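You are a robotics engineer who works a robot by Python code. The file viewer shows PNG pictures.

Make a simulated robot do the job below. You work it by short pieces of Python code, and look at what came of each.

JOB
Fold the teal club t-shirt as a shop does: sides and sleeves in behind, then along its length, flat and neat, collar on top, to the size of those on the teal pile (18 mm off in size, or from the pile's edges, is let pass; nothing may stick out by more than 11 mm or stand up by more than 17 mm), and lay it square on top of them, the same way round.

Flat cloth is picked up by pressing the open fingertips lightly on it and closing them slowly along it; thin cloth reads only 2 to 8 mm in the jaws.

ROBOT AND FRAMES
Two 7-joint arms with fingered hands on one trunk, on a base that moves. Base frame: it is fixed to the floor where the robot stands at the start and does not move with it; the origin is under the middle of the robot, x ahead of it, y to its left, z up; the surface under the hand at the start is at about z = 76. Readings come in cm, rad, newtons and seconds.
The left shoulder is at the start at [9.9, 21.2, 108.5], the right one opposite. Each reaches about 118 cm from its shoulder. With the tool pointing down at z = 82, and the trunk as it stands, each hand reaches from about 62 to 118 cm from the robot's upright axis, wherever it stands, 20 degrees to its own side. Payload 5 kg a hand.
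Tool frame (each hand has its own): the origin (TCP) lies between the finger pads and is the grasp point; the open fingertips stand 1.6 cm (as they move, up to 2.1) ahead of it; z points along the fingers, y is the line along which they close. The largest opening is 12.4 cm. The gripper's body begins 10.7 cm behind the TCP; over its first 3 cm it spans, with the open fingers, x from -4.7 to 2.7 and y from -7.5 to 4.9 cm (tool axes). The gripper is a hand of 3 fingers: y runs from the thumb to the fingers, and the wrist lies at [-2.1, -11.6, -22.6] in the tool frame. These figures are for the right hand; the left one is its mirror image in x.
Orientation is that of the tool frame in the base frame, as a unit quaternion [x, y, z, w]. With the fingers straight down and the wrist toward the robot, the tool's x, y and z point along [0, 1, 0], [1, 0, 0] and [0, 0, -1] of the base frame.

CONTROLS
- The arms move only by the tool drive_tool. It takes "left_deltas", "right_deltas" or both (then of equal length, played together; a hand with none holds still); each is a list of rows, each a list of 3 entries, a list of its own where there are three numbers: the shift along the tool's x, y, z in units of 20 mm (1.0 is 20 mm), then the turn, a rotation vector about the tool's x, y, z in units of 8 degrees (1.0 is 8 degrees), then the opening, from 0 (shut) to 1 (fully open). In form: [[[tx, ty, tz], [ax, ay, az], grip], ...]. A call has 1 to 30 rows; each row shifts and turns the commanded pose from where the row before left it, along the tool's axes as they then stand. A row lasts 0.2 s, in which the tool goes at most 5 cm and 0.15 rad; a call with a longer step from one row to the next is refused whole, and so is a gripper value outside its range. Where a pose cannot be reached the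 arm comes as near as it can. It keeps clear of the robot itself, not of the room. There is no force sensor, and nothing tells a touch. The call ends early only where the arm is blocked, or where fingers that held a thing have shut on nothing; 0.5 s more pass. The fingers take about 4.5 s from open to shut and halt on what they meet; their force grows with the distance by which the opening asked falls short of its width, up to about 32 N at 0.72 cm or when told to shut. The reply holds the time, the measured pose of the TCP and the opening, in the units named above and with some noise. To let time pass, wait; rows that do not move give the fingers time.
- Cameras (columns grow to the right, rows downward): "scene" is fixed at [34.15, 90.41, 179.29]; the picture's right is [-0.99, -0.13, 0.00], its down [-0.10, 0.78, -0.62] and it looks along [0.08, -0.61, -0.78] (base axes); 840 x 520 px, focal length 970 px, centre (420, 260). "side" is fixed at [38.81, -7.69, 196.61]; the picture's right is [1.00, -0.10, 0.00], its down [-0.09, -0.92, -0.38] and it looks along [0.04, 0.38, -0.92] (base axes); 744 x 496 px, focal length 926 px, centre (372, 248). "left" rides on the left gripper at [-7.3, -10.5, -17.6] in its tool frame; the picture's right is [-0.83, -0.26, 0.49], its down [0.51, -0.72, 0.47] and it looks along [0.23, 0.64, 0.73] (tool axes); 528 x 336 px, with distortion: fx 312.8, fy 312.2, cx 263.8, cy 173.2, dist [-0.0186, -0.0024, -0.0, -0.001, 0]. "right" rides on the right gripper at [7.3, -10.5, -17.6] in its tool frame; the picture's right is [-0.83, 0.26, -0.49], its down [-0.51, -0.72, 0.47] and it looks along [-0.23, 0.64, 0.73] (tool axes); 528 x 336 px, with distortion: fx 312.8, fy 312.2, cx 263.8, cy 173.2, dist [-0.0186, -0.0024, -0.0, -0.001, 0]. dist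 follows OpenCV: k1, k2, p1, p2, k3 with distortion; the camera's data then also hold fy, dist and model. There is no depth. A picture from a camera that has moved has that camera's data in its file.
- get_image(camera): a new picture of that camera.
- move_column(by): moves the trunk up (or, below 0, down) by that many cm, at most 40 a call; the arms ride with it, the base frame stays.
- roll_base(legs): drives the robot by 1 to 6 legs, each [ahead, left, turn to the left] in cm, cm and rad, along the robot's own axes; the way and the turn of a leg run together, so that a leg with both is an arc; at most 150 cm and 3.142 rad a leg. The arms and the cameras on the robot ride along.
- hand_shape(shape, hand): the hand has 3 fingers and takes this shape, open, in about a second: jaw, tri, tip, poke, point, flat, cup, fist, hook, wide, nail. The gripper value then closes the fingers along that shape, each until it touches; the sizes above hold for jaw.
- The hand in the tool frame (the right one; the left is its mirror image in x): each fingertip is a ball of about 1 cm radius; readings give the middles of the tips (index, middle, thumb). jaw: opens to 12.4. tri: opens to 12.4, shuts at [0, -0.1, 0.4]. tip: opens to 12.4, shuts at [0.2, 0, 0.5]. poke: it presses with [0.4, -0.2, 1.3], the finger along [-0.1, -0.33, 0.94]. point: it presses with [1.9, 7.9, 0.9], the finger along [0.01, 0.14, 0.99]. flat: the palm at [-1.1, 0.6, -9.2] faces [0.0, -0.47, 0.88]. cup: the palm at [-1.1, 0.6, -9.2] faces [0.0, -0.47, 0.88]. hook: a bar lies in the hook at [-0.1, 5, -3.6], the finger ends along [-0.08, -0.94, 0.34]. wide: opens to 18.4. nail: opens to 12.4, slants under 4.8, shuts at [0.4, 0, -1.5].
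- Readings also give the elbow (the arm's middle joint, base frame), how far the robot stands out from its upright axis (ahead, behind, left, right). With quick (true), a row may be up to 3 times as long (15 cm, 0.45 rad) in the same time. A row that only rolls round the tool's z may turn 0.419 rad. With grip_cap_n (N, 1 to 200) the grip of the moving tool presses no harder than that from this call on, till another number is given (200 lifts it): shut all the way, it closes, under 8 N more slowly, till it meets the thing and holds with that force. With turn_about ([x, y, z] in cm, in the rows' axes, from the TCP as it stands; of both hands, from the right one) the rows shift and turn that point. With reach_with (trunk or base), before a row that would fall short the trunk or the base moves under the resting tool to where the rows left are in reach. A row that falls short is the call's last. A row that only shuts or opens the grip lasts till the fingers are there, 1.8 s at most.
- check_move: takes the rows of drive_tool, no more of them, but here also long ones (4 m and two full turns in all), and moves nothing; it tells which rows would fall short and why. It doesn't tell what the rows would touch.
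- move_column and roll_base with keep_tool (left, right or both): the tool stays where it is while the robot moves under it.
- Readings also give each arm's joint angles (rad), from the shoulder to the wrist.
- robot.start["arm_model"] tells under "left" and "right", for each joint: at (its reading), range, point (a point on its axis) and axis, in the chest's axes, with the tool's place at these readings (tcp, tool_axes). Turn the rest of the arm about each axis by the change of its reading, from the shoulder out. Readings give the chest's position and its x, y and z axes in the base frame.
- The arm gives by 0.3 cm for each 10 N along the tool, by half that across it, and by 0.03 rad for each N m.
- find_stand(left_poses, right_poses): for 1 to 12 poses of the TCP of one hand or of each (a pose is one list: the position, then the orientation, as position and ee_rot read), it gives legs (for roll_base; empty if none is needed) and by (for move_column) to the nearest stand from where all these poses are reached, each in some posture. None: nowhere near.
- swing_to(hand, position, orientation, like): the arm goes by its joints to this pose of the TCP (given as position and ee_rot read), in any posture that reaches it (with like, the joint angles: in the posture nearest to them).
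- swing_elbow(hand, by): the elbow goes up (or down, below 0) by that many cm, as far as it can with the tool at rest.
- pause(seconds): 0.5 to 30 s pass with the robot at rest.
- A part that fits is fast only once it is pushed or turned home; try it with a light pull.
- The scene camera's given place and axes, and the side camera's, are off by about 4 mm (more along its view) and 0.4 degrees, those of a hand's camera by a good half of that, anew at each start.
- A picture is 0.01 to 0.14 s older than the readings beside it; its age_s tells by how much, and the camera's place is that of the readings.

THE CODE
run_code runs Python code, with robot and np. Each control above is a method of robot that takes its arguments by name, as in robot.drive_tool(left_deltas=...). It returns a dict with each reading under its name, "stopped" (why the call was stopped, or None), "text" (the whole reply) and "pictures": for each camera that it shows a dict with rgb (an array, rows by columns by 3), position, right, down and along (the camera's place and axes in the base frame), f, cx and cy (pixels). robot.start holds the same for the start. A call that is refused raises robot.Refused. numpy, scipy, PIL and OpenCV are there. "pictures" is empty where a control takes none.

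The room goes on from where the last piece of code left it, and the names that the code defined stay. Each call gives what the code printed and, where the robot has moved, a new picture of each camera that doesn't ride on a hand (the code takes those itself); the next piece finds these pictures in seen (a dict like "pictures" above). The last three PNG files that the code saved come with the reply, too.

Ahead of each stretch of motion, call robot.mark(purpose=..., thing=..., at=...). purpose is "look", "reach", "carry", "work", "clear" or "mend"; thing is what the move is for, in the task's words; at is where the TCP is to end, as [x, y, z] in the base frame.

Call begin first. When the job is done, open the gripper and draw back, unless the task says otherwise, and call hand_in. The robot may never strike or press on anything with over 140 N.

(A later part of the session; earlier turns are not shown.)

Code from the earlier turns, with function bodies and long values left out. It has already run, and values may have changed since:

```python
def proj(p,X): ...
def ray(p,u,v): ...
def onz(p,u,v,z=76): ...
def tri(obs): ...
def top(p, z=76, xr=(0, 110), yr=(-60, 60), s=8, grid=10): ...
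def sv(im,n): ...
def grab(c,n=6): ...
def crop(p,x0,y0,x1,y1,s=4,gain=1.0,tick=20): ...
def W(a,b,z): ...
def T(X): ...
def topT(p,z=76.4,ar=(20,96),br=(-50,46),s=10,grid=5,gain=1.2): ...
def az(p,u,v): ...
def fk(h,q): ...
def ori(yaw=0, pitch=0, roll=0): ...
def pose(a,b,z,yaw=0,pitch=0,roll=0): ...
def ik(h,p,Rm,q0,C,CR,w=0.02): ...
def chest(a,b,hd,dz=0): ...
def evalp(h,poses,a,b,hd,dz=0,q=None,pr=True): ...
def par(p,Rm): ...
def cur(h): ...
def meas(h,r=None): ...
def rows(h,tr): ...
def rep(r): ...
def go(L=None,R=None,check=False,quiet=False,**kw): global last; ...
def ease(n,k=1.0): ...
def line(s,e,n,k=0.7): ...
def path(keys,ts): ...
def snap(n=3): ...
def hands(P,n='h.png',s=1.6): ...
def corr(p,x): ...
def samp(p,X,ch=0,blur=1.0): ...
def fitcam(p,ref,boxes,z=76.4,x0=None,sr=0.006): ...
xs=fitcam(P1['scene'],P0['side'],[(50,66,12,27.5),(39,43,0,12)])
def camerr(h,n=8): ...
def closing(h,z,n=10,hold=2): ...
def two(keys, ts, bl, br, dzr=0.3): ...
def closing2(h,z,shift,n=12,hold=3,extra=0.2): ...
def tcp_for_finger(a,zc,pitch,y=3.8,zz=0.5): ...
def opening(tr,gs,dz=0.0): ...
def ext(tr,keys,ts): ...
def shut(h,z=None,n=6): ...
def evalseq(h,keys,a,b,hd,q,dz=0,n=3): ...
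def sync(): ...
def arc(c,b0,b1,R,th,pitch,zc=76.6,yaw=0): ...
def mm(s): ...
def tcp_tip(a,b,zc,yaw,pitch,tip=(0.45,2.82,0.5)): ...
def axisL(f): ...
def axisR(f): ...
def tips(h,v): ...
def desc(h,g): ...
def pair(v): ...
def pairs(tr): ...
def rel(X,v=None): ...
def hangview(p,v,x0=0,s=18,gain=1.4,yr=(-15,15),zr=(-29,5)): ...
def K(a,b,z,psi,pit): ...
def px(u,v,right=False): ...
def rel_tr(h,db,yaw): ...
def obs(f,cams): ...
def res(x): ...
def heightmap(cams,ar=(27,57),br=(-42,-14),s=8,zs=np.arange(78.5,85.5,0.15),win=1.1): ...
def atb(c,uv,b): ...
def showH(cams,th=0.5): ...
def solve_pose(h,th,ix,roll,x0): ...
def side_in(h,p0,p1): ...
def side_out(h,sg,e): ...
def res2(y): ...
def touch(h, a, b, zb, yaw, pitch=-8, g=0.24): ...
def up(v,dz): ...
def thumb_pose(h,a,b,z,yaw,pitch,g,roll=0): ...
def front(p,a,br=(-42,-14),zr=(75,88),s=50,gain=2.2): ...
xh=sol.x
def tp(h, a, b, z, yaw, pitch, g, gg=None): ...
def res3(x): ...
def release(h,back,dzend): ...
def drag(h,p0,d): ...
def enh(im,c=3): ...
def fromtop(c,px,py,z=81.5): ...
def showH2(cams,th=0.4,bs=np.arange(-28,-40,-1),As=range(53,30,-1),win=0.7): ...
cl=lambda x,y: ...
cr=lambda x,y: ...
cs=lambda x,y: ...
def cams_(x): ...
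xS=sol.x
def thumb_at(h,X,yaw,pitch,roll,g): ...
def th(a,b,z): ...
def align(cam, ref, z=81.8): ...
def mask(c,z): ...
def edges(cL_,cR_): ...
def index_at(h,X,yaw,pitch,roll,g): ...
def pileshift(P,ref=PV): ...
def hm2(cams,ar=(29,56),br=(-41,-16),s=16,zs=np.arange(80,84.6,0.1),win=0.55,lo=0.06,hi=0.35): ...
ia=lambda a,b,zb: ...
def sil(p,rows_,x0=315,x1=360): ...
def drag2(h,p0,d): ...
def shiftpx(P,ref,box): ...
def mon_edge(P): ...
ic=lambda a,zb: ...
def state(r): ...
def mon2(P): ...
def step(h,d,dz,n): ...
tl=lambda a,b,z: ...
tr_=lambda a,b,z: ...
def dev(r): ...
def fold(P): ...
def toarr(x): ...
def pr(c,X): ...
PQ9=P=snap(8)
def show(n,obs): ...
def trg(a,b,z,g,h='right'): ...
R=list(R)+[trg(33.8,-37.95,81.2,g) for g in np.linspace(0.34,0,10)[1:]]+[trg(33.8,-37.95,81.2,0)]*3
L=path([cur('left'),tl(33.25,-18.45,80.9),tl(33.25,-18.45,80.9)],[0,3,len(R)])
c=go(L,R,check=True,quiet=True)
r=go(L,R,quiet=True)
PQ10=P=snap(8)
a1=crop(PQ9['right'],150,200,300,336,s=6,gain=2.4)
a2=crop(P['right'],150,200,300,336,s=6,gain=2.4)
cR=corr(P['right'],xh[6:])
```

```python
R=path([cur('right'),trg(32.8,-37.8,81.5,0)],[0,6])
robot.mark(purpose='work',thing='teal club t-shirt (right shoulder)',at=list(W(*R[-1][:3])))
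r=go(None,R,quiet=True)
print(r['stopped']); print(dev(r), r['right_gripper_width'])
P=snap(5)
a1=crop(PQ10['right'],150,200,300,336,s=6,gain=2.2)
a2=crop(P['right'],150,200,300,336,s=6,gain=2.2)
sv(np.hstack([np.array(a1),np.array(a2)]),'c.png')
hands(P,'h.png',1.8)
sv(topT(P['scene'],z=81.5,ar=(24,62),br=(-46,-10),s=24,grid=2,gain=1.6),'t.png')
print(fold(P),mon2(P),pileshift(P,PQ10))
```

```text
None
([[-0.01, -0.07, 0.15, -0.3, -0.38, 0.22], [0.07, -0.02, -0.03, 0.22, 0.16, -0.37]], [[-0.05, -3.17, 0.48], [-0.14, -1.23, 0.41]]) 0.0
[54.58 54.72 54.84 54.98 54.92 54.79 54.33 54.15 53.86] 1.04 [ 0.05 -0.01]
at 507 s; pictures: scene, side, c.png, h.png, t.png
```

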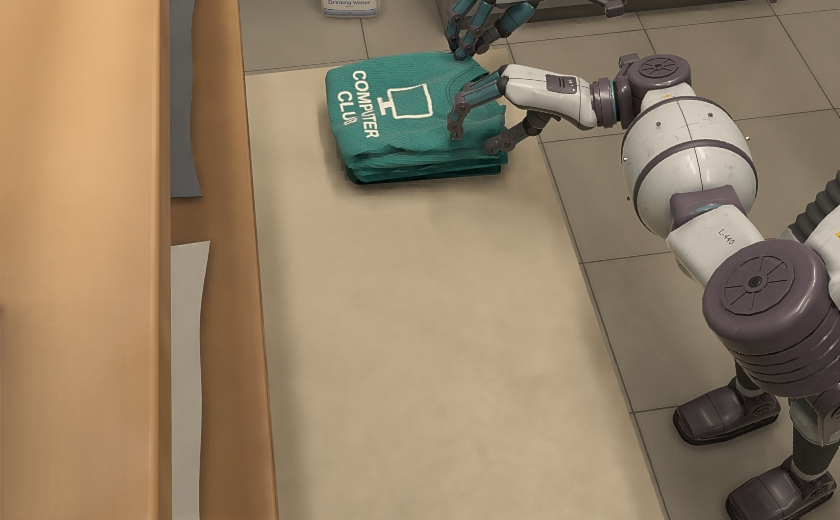

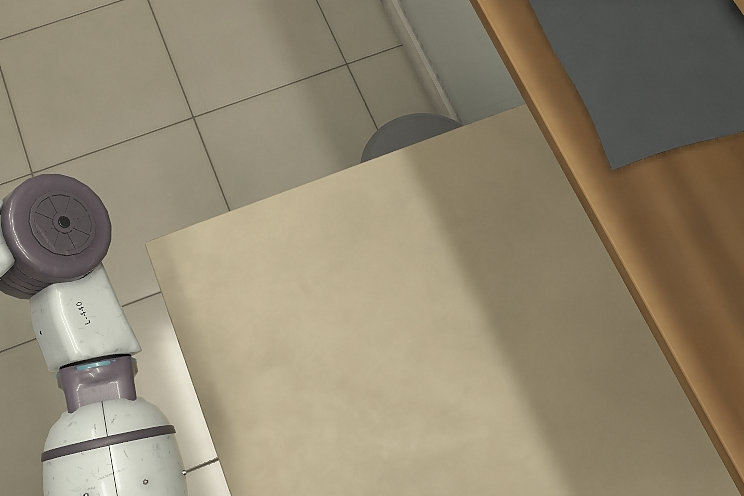

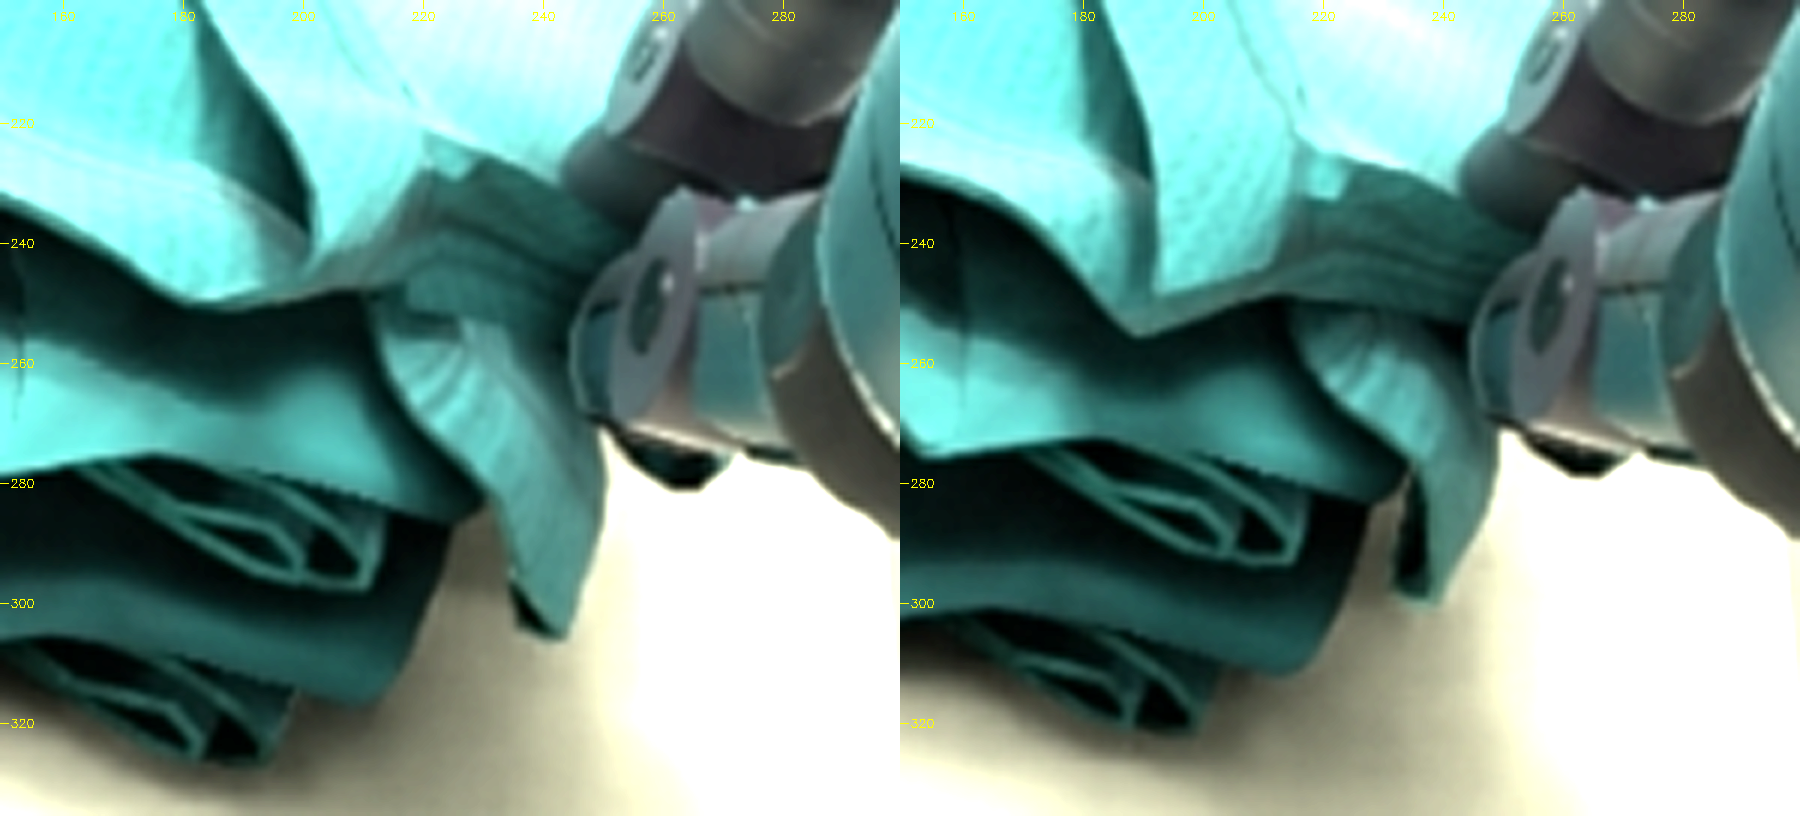

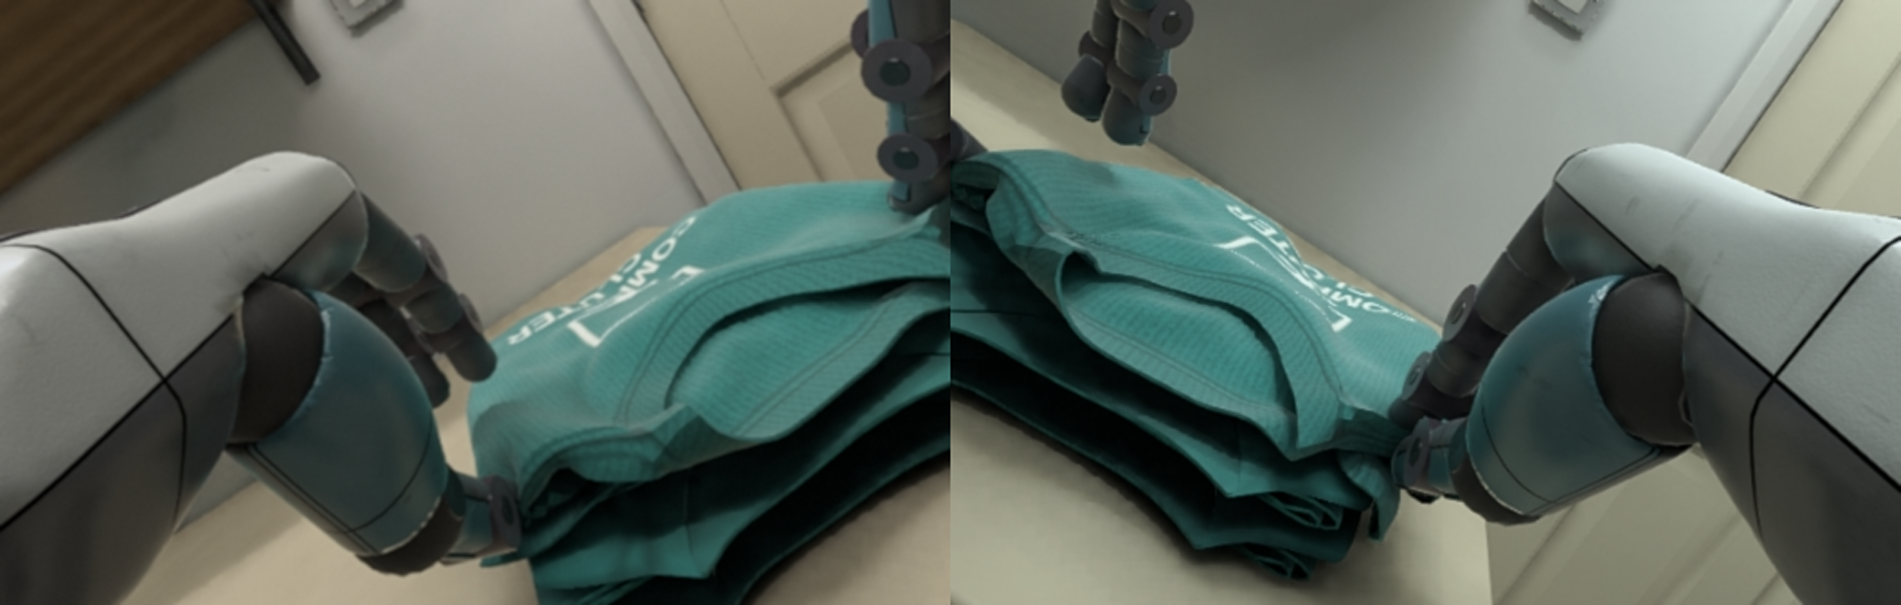

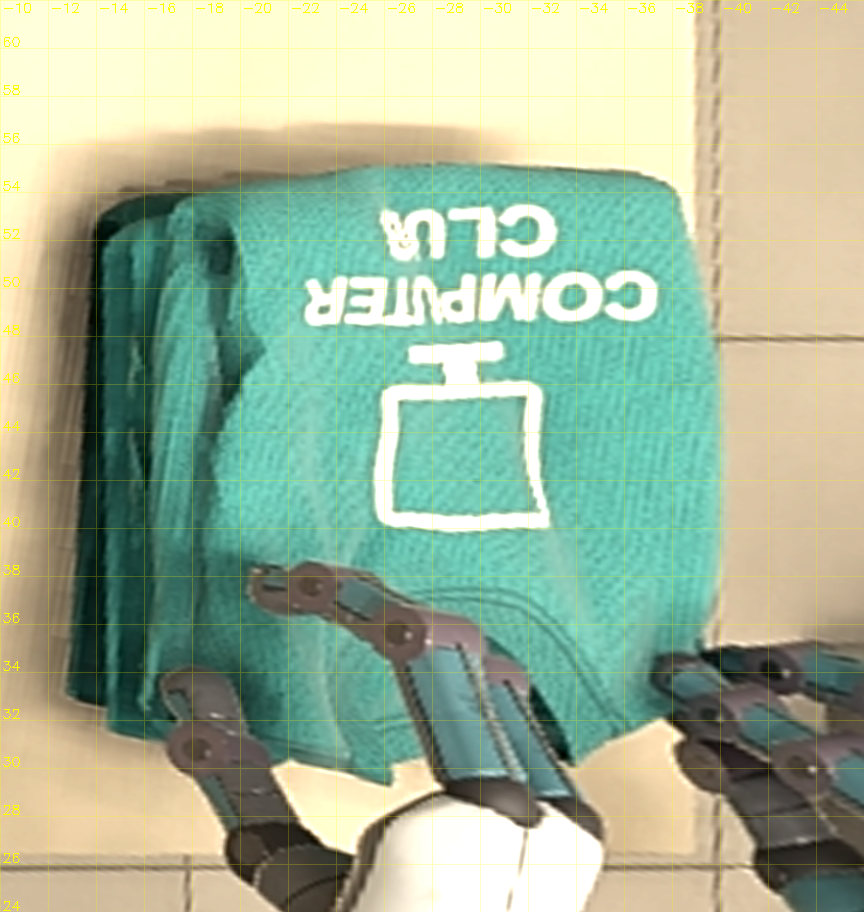

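```python
PQ11=P=snap(8)
cL=corr(P['left'],xh[:6]); cR=corr(P['right'],xh[6:]); cS=corr(P['scene'],xs)
a1=crop(P['left'],250,200,400,336,s=6,gain=2.2)
a2=crop(P['right'],0,60,150,196,s=6,gain=2.2)
sv(np.hstack([np.array(a1),np.array(a2)]),'c.png')
sv(crop(P['scene'],310,40,430,180,s=8,gain=1.6,tick=10),'c2.png')
```

```text
at 507 s; pictures: c.png, c2.png
```

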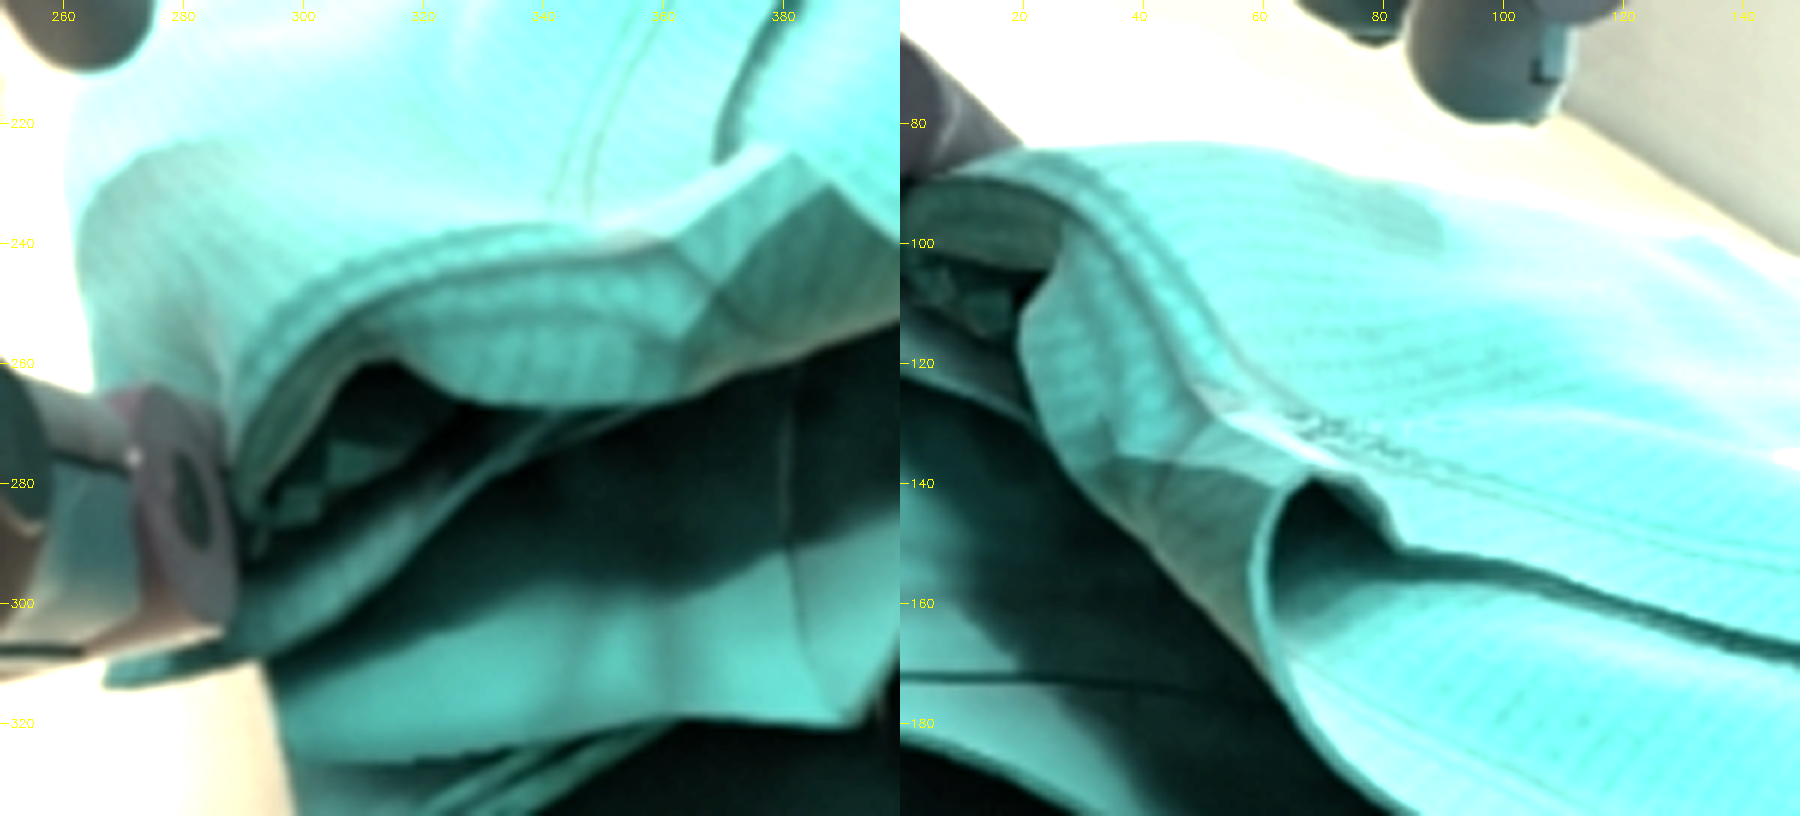

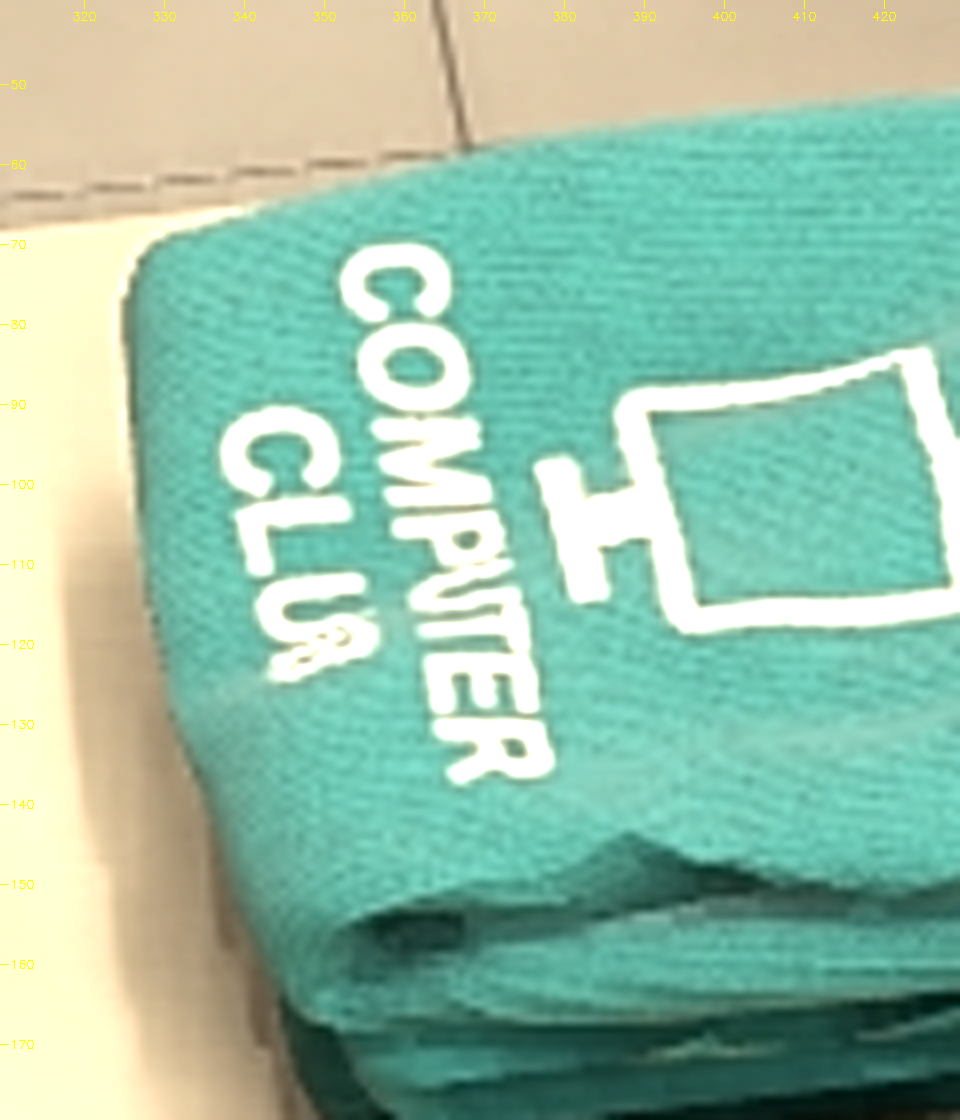

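```python
def show(n,obs):
    o=tri(obs); print(n,np.round(T(o[0]),2),[np.round(e,1).tolist() for e in o[1]])
show('arch',[(cL,311,255),(cR,27,98)])
show('arch under',[(cL,312,260),(cR,23,105)])
show('neck pt',[(cL,361,241),(cR,52,128)])
show('bulge',[(cL,362,263),(cR,28,137)])
show('tip',[(cL,381,224),(cR,69,138)])
show('flap bit',[(cL,308,276),(cR,13,111)])
for z in (79.8,80.2): print([np.round(T(onz(cL,u,v,z))[:2],1) for u,v in [(267,312),(292,308),(315,295),(335,277),(356,268)]])
```

```text
arch [ 31.05 -21.07  82.32] [[0.1, 0.1], [0.0, -0.0]]
arch under [ 31.25 -20.94  81.83] [[0.8, 1.6], [1.3, -1.0]]
neck pt [ 30.18 -23.78  81.92] [[-0.3, -0.7], [-0.6, 0.5]]
bulge [ 29.71 -23.15  80.98] [[0.5, 0.9], [0.7, -0.5]]
tip [ 29.89 -25.1   82.19] [[0.4, 0.7], [0.5, -0.4]]
flap bit [ 31.69 -20.2   80.92] [[0.5, 1.1], [0.9, -0.6]]
[array([ 32.8, -16.6]), array([ 31.7, -18.3]), array([ 31.6, -19.9]), array([ 32. , -21.5]), array([ 31.6, -22.9])]
[array([ 32.1, -16.8]), array([ 31. , -18.5]), array([ 30.9, -20. ]), array([ 31.4, -21.5]), array([ 31. , -22.8])]
at 507 s; pictures: none, as the robot has not moved
```

```python
kL=[cur('left'),tl(32.9,-18.2,81.7),tl(31.0,-18.2,82.1),tl(29.7,-19.3,81.7),tl(29.9,-20.0,81.3),tl(31.6,-20.1,81.3)]
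L=list(path(kL,[0,2,5,8,10,14]))+[trg(31.6,-20.1,81.3,g,'left') for g in np.linspace(0.34,0,10)[1:]]+[trg(31.6,-20.1,81.3,0,'left')]*3
print(len(L))
c=go(L,None,check=True,quiet=True)
robot.mark(purpose='reach',thing='teal club t-shirt (left shoulder)',at=list(W(*L[-1][:3])))
r=go(L,None,quiet=True)
print(r['stopped']); print(dev(r), r['left_gripper_width'], r['left_fingertips'])
P=snap(5)
hands(P,'h.png',1.8)
sv(crop(P['left'],220,180,400,336,s=6,gain=2.2),'c.png')
sv(topT(P['scene'],z=81.5,ar=(24,62),br=(-46,-10),s=24,grid=2,gain=1.6),'t.png')
print(fold(P),mon2(P),pileshift(P,PQ11))
```

```text
26
every row is in reach
left fingertips at the last pose, as now bent (base frame): [[38.8, -10.7, 84.4], [38.5, -8.2, 84.4], [33.9, -10.2, 80.4]]
None
([[0.09, -0.06, 0.06, -0.26, -0.1, 0.11], [0.09, -0.04, -0.0, 0.12, 0.04, -0.4]], [[-0.09, -1.22, 0.56], [-0.14, -1.23, 0.41]]) 0.0 [[-0.9, 0.59, 0.61], [1.09, 0.32, 0.39], [-0.09, -1.22, 0.56]]
[54.54 54.71 54.81 54.91 54.61 54.42 54.03 53.97 53.75] 0.58 [ 0.17 -0.01]
at 513 s; pictures: scene, side, h.png, c.png, t.png
```

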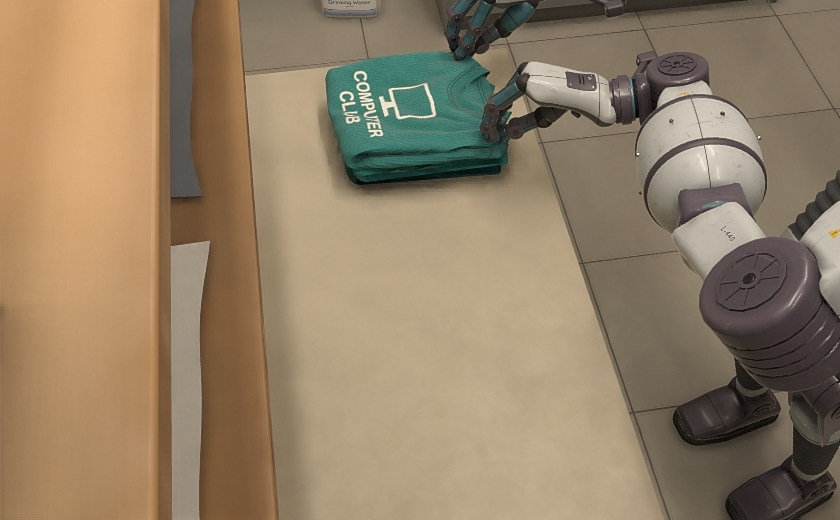

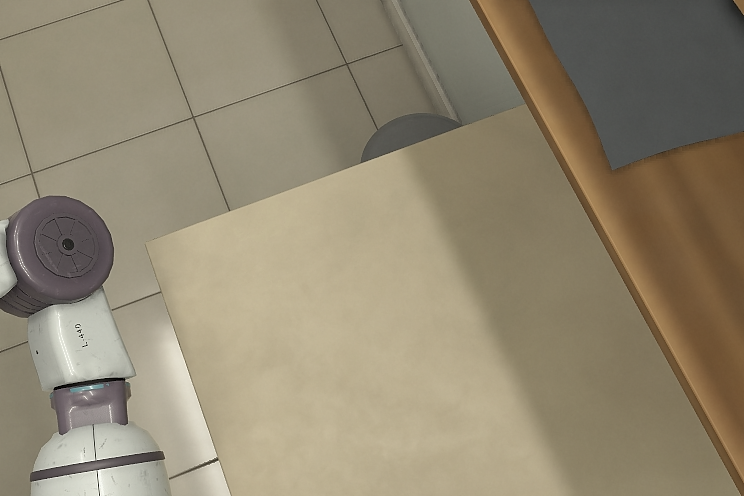

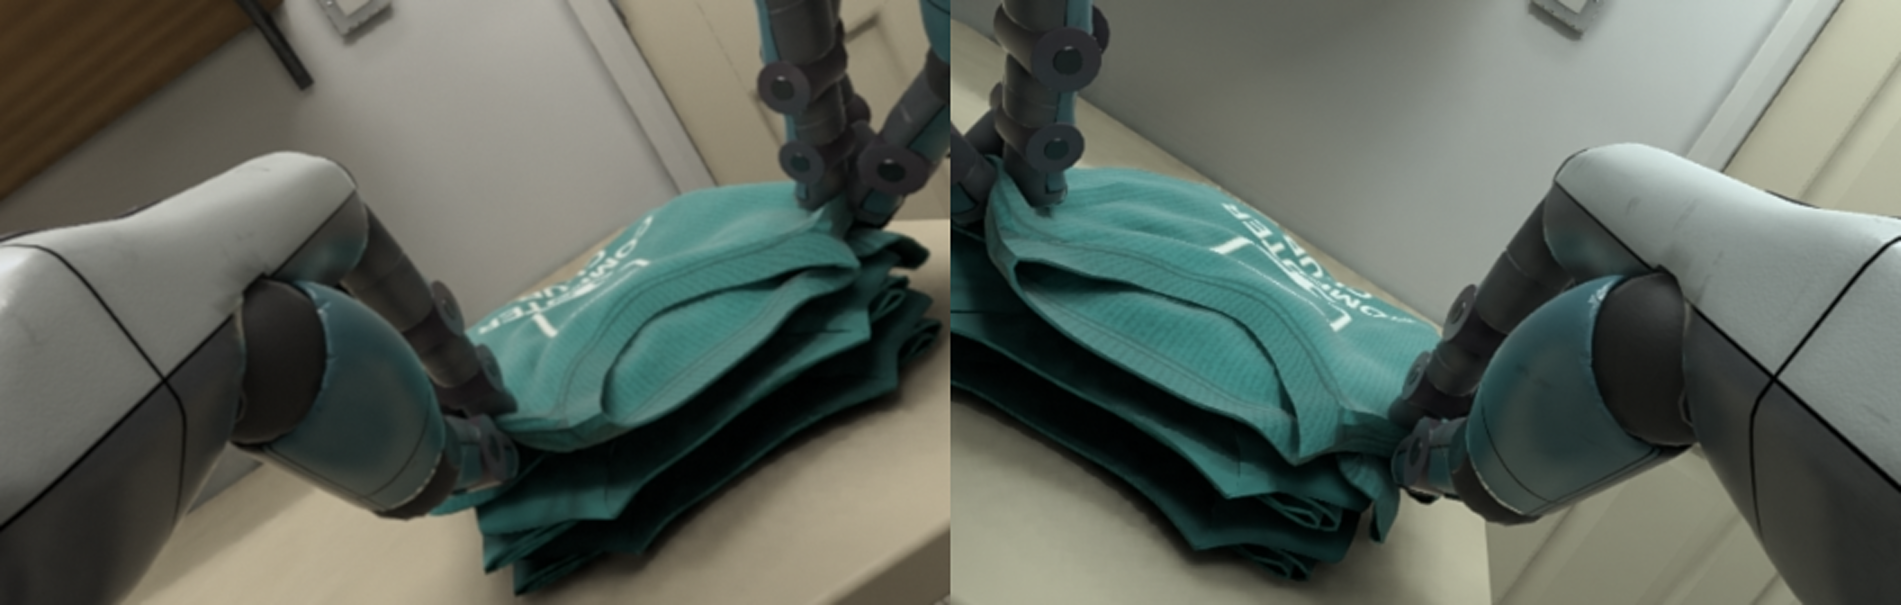

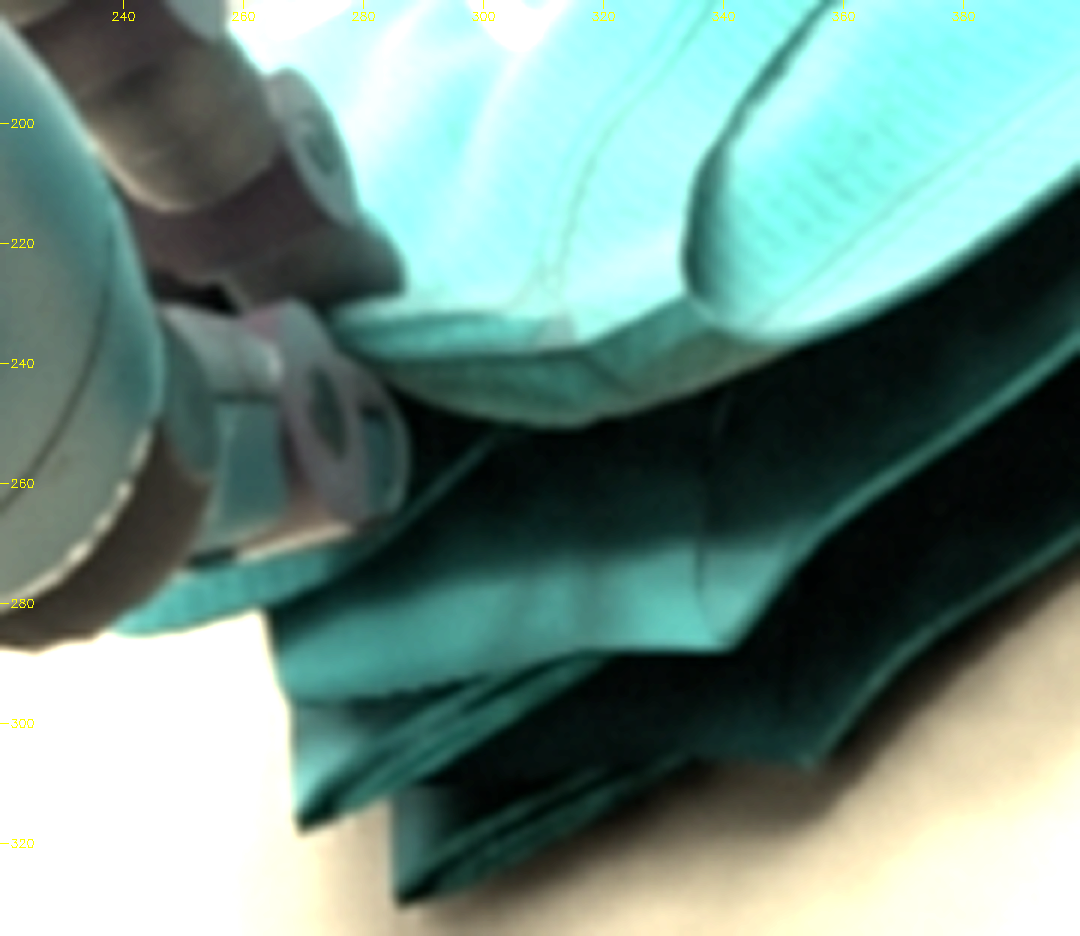

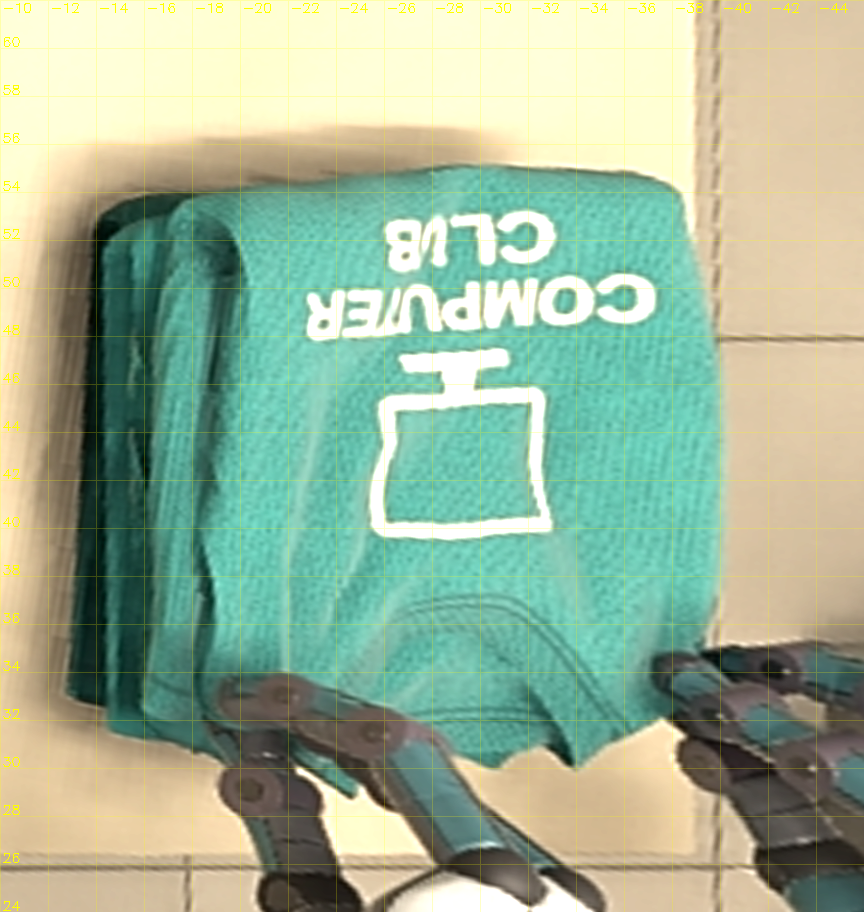

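```python
PQ12=P=snap(8)
cL=corr(P['left'],xh[:6]); cR=corr(P['right'],xh[6:]); cS=corr(P['scene'],xs)
a1=crop(P['left'],430,90,528,230,s=7,gain=2.8)
a2=crop(P['right'],160,220,280,336,s=8,gain=2.8)
a1=np.array(a1); a2=np.array(a2); hh=min(a1.shape[0],a2.shape[0])
sv(np.hstack([a1[:hh],a2[:hh]]),'c.png')
sv(np.vstack([np.array(crop(P['scene'],460,130,520,185,s=12,gain=2.2,tick=10)),np.array(crop(P['scene'],330,135,390,190,s=12,gain=2.2,tick=10))]),'c2.png')
```

```text
at 513 s; pictures: c.png, c2.png
```

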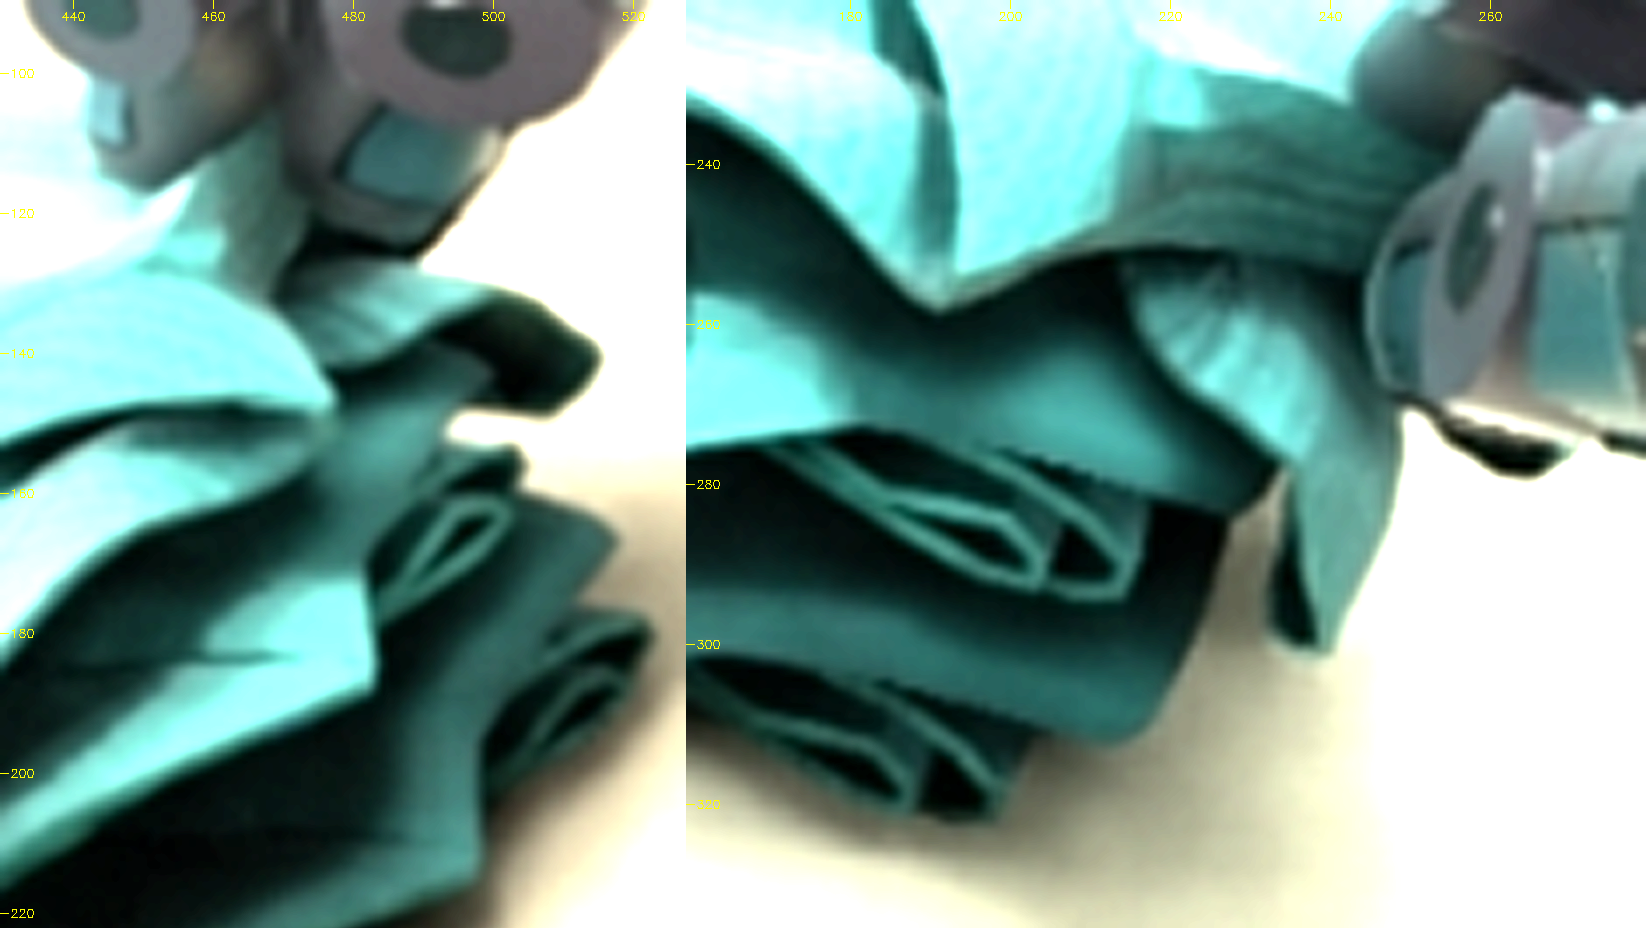

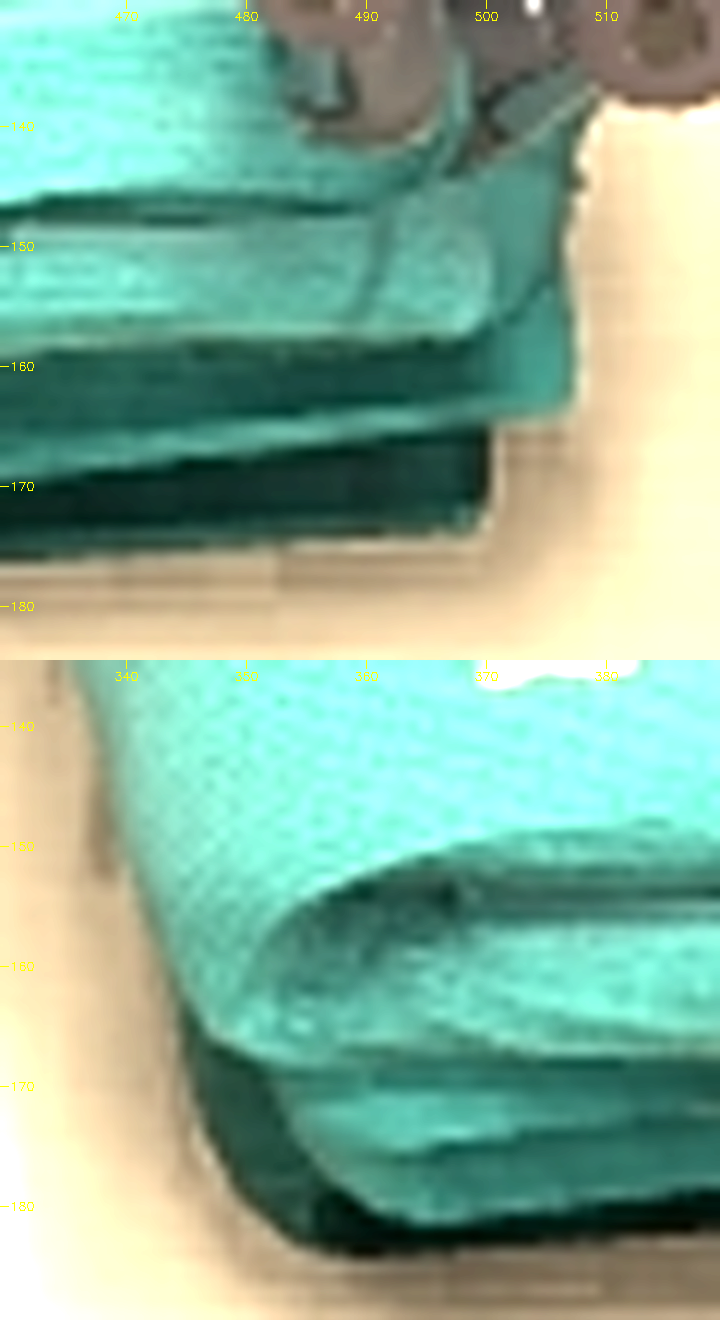

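```python
show('top shirt hem L',[(cL,269.5,317.5),(cS,507.3,163.7)])
show('low shirt hem L',[(cL,286,330),(cS,500.3,173.8)])
show('top shirt shoulder L',[(cL,268,295),(cS,505.5,153.5)])
show('my hem L',[(cL,238,284),(cS,499.5,157.5)])
show('top shirt hem R',[(cL,504,154),(cR,214,294)])
show('top shirt hem R inner',[(cL,502,163),(cR,204,292)])
show('low shirt hem R',[(cL,522.5,180),(cR,198,322)])
show('low shirt hem R inner',[(cL,519,187),(cR,187,320)])
show('low shoulder R',[(cL,517.5,167),(cR,214,312)])
show('top tip R',[(cL,483,188),(cR,154,276)])
show('my hem R',[(cL,515,141),(cR,239,301)])
show('my tip R',[(cL,477,148),(cR,191,258)])
for z in (76.2,78.0): print(z,[np.round(T(onz(cS,u,v,z))[:2],1) for u,v in [(358,184),(365,181.5),(346,173),(355,173)]])
```

```text
top shirt hem L [ 30.45 -17.61  77.86] [[-0.2, 0.9], [-0.3, -0.4]]
low shirt hem L [ 31.35 -17.74  75.8 ] [[-0.4, 1.7], [-0.5, -0.6]]
top shirt shoulder L [ 30.64 -18.37  79.2 ] [[-0.2, 0.6], [-0.2, -0.3]]
my hem L [ 31.99 -16.7   80.37] [[-0.4, 1.4], [-0.4, -0.6]]
top shirt hem R [ 31.29 -37.    78.2 ] [[0.7, 0.6], [0.4, -0.8]]
top shirt hem R inner [ 31.05 -36.39  77.98] [[-0.6, -0.5], [-0.4, 0.7]]
low shirt hem R [ 31.05 -37.16  76.04] [[-0.0, 0.0], [-0.0, 0.0]]
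low shirt hem R inner [ 30.68 -36.47  76.  ] [[-0.1, -0.1], [-0.1, 0.2]]
low shoulder R [ 31.82 -37.77  76.65] [[-0.8, -0.6], [-0.5, 0.9]]
top tip R [ 29.14 -33.37  78.35] [[-0.4, -0.3], [-0.3, 0.5]]
my hem R [ 32.27 -38.78  78.1 ] [[0.0, 0.0], [-0.0, -0.0]]
my tip R [ 29.66 -34.54  80.36] [[1.3, 1.2], [0.9, -1.7]]
76.2 [array([ 52.2, -18.5]), array([ 51.1, -18.9]), array([ 53.6, -21. ]), array([ 52.4, -20.8])]
78.0 [array([ 52.3, -16.9]), array([ 51.2, -17.2]), array([ 53.7, -19.3]), array([ 52.5, -19.1])]
at 513 s; pictures: none, as the robot has not moved
```

```python
S0=robot.start['pictures']['scene']
sv(np.vstack([np.array(crop(S0,320,50,530,195,s=6,gain=2.0,tick=10)),np.array(crop(P['scene'],320,50,530,195,s=6,gain=2.0,tick=10))]),'c.png')
sv(np.vstack([np.hstack([np.array(crop(q,335,150,385,190,s=16,gain=2.6,tick=5)),np.array(crop(q,470,140,520,180,s=16,gain=2.6,tick=5))]) for q in (S0,P['scene'])]),'c2.png')
print(xs,xS,xh)
```

```text
[-0.17241383  0.11096296  0.7264059   0.00476877  0.00144991  0.00139543] [-0.07687222 -0.30199989  0.26511858 -0.00118365 -0.00262444  0.01452719 -0.00815719  0.17596087 -0.06748175  0.0028572   0.00539924 -0.01823927] [ 0.19696994 -0.1568877  -0.38175523 -0.00656692 -0.00127475  0.00390138 -0.12266313 -0.02882758 -0.49938706 -0.0010817   0.00540544 -0.00290127]
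at 513 s; pictures: c.png, c2.png
```

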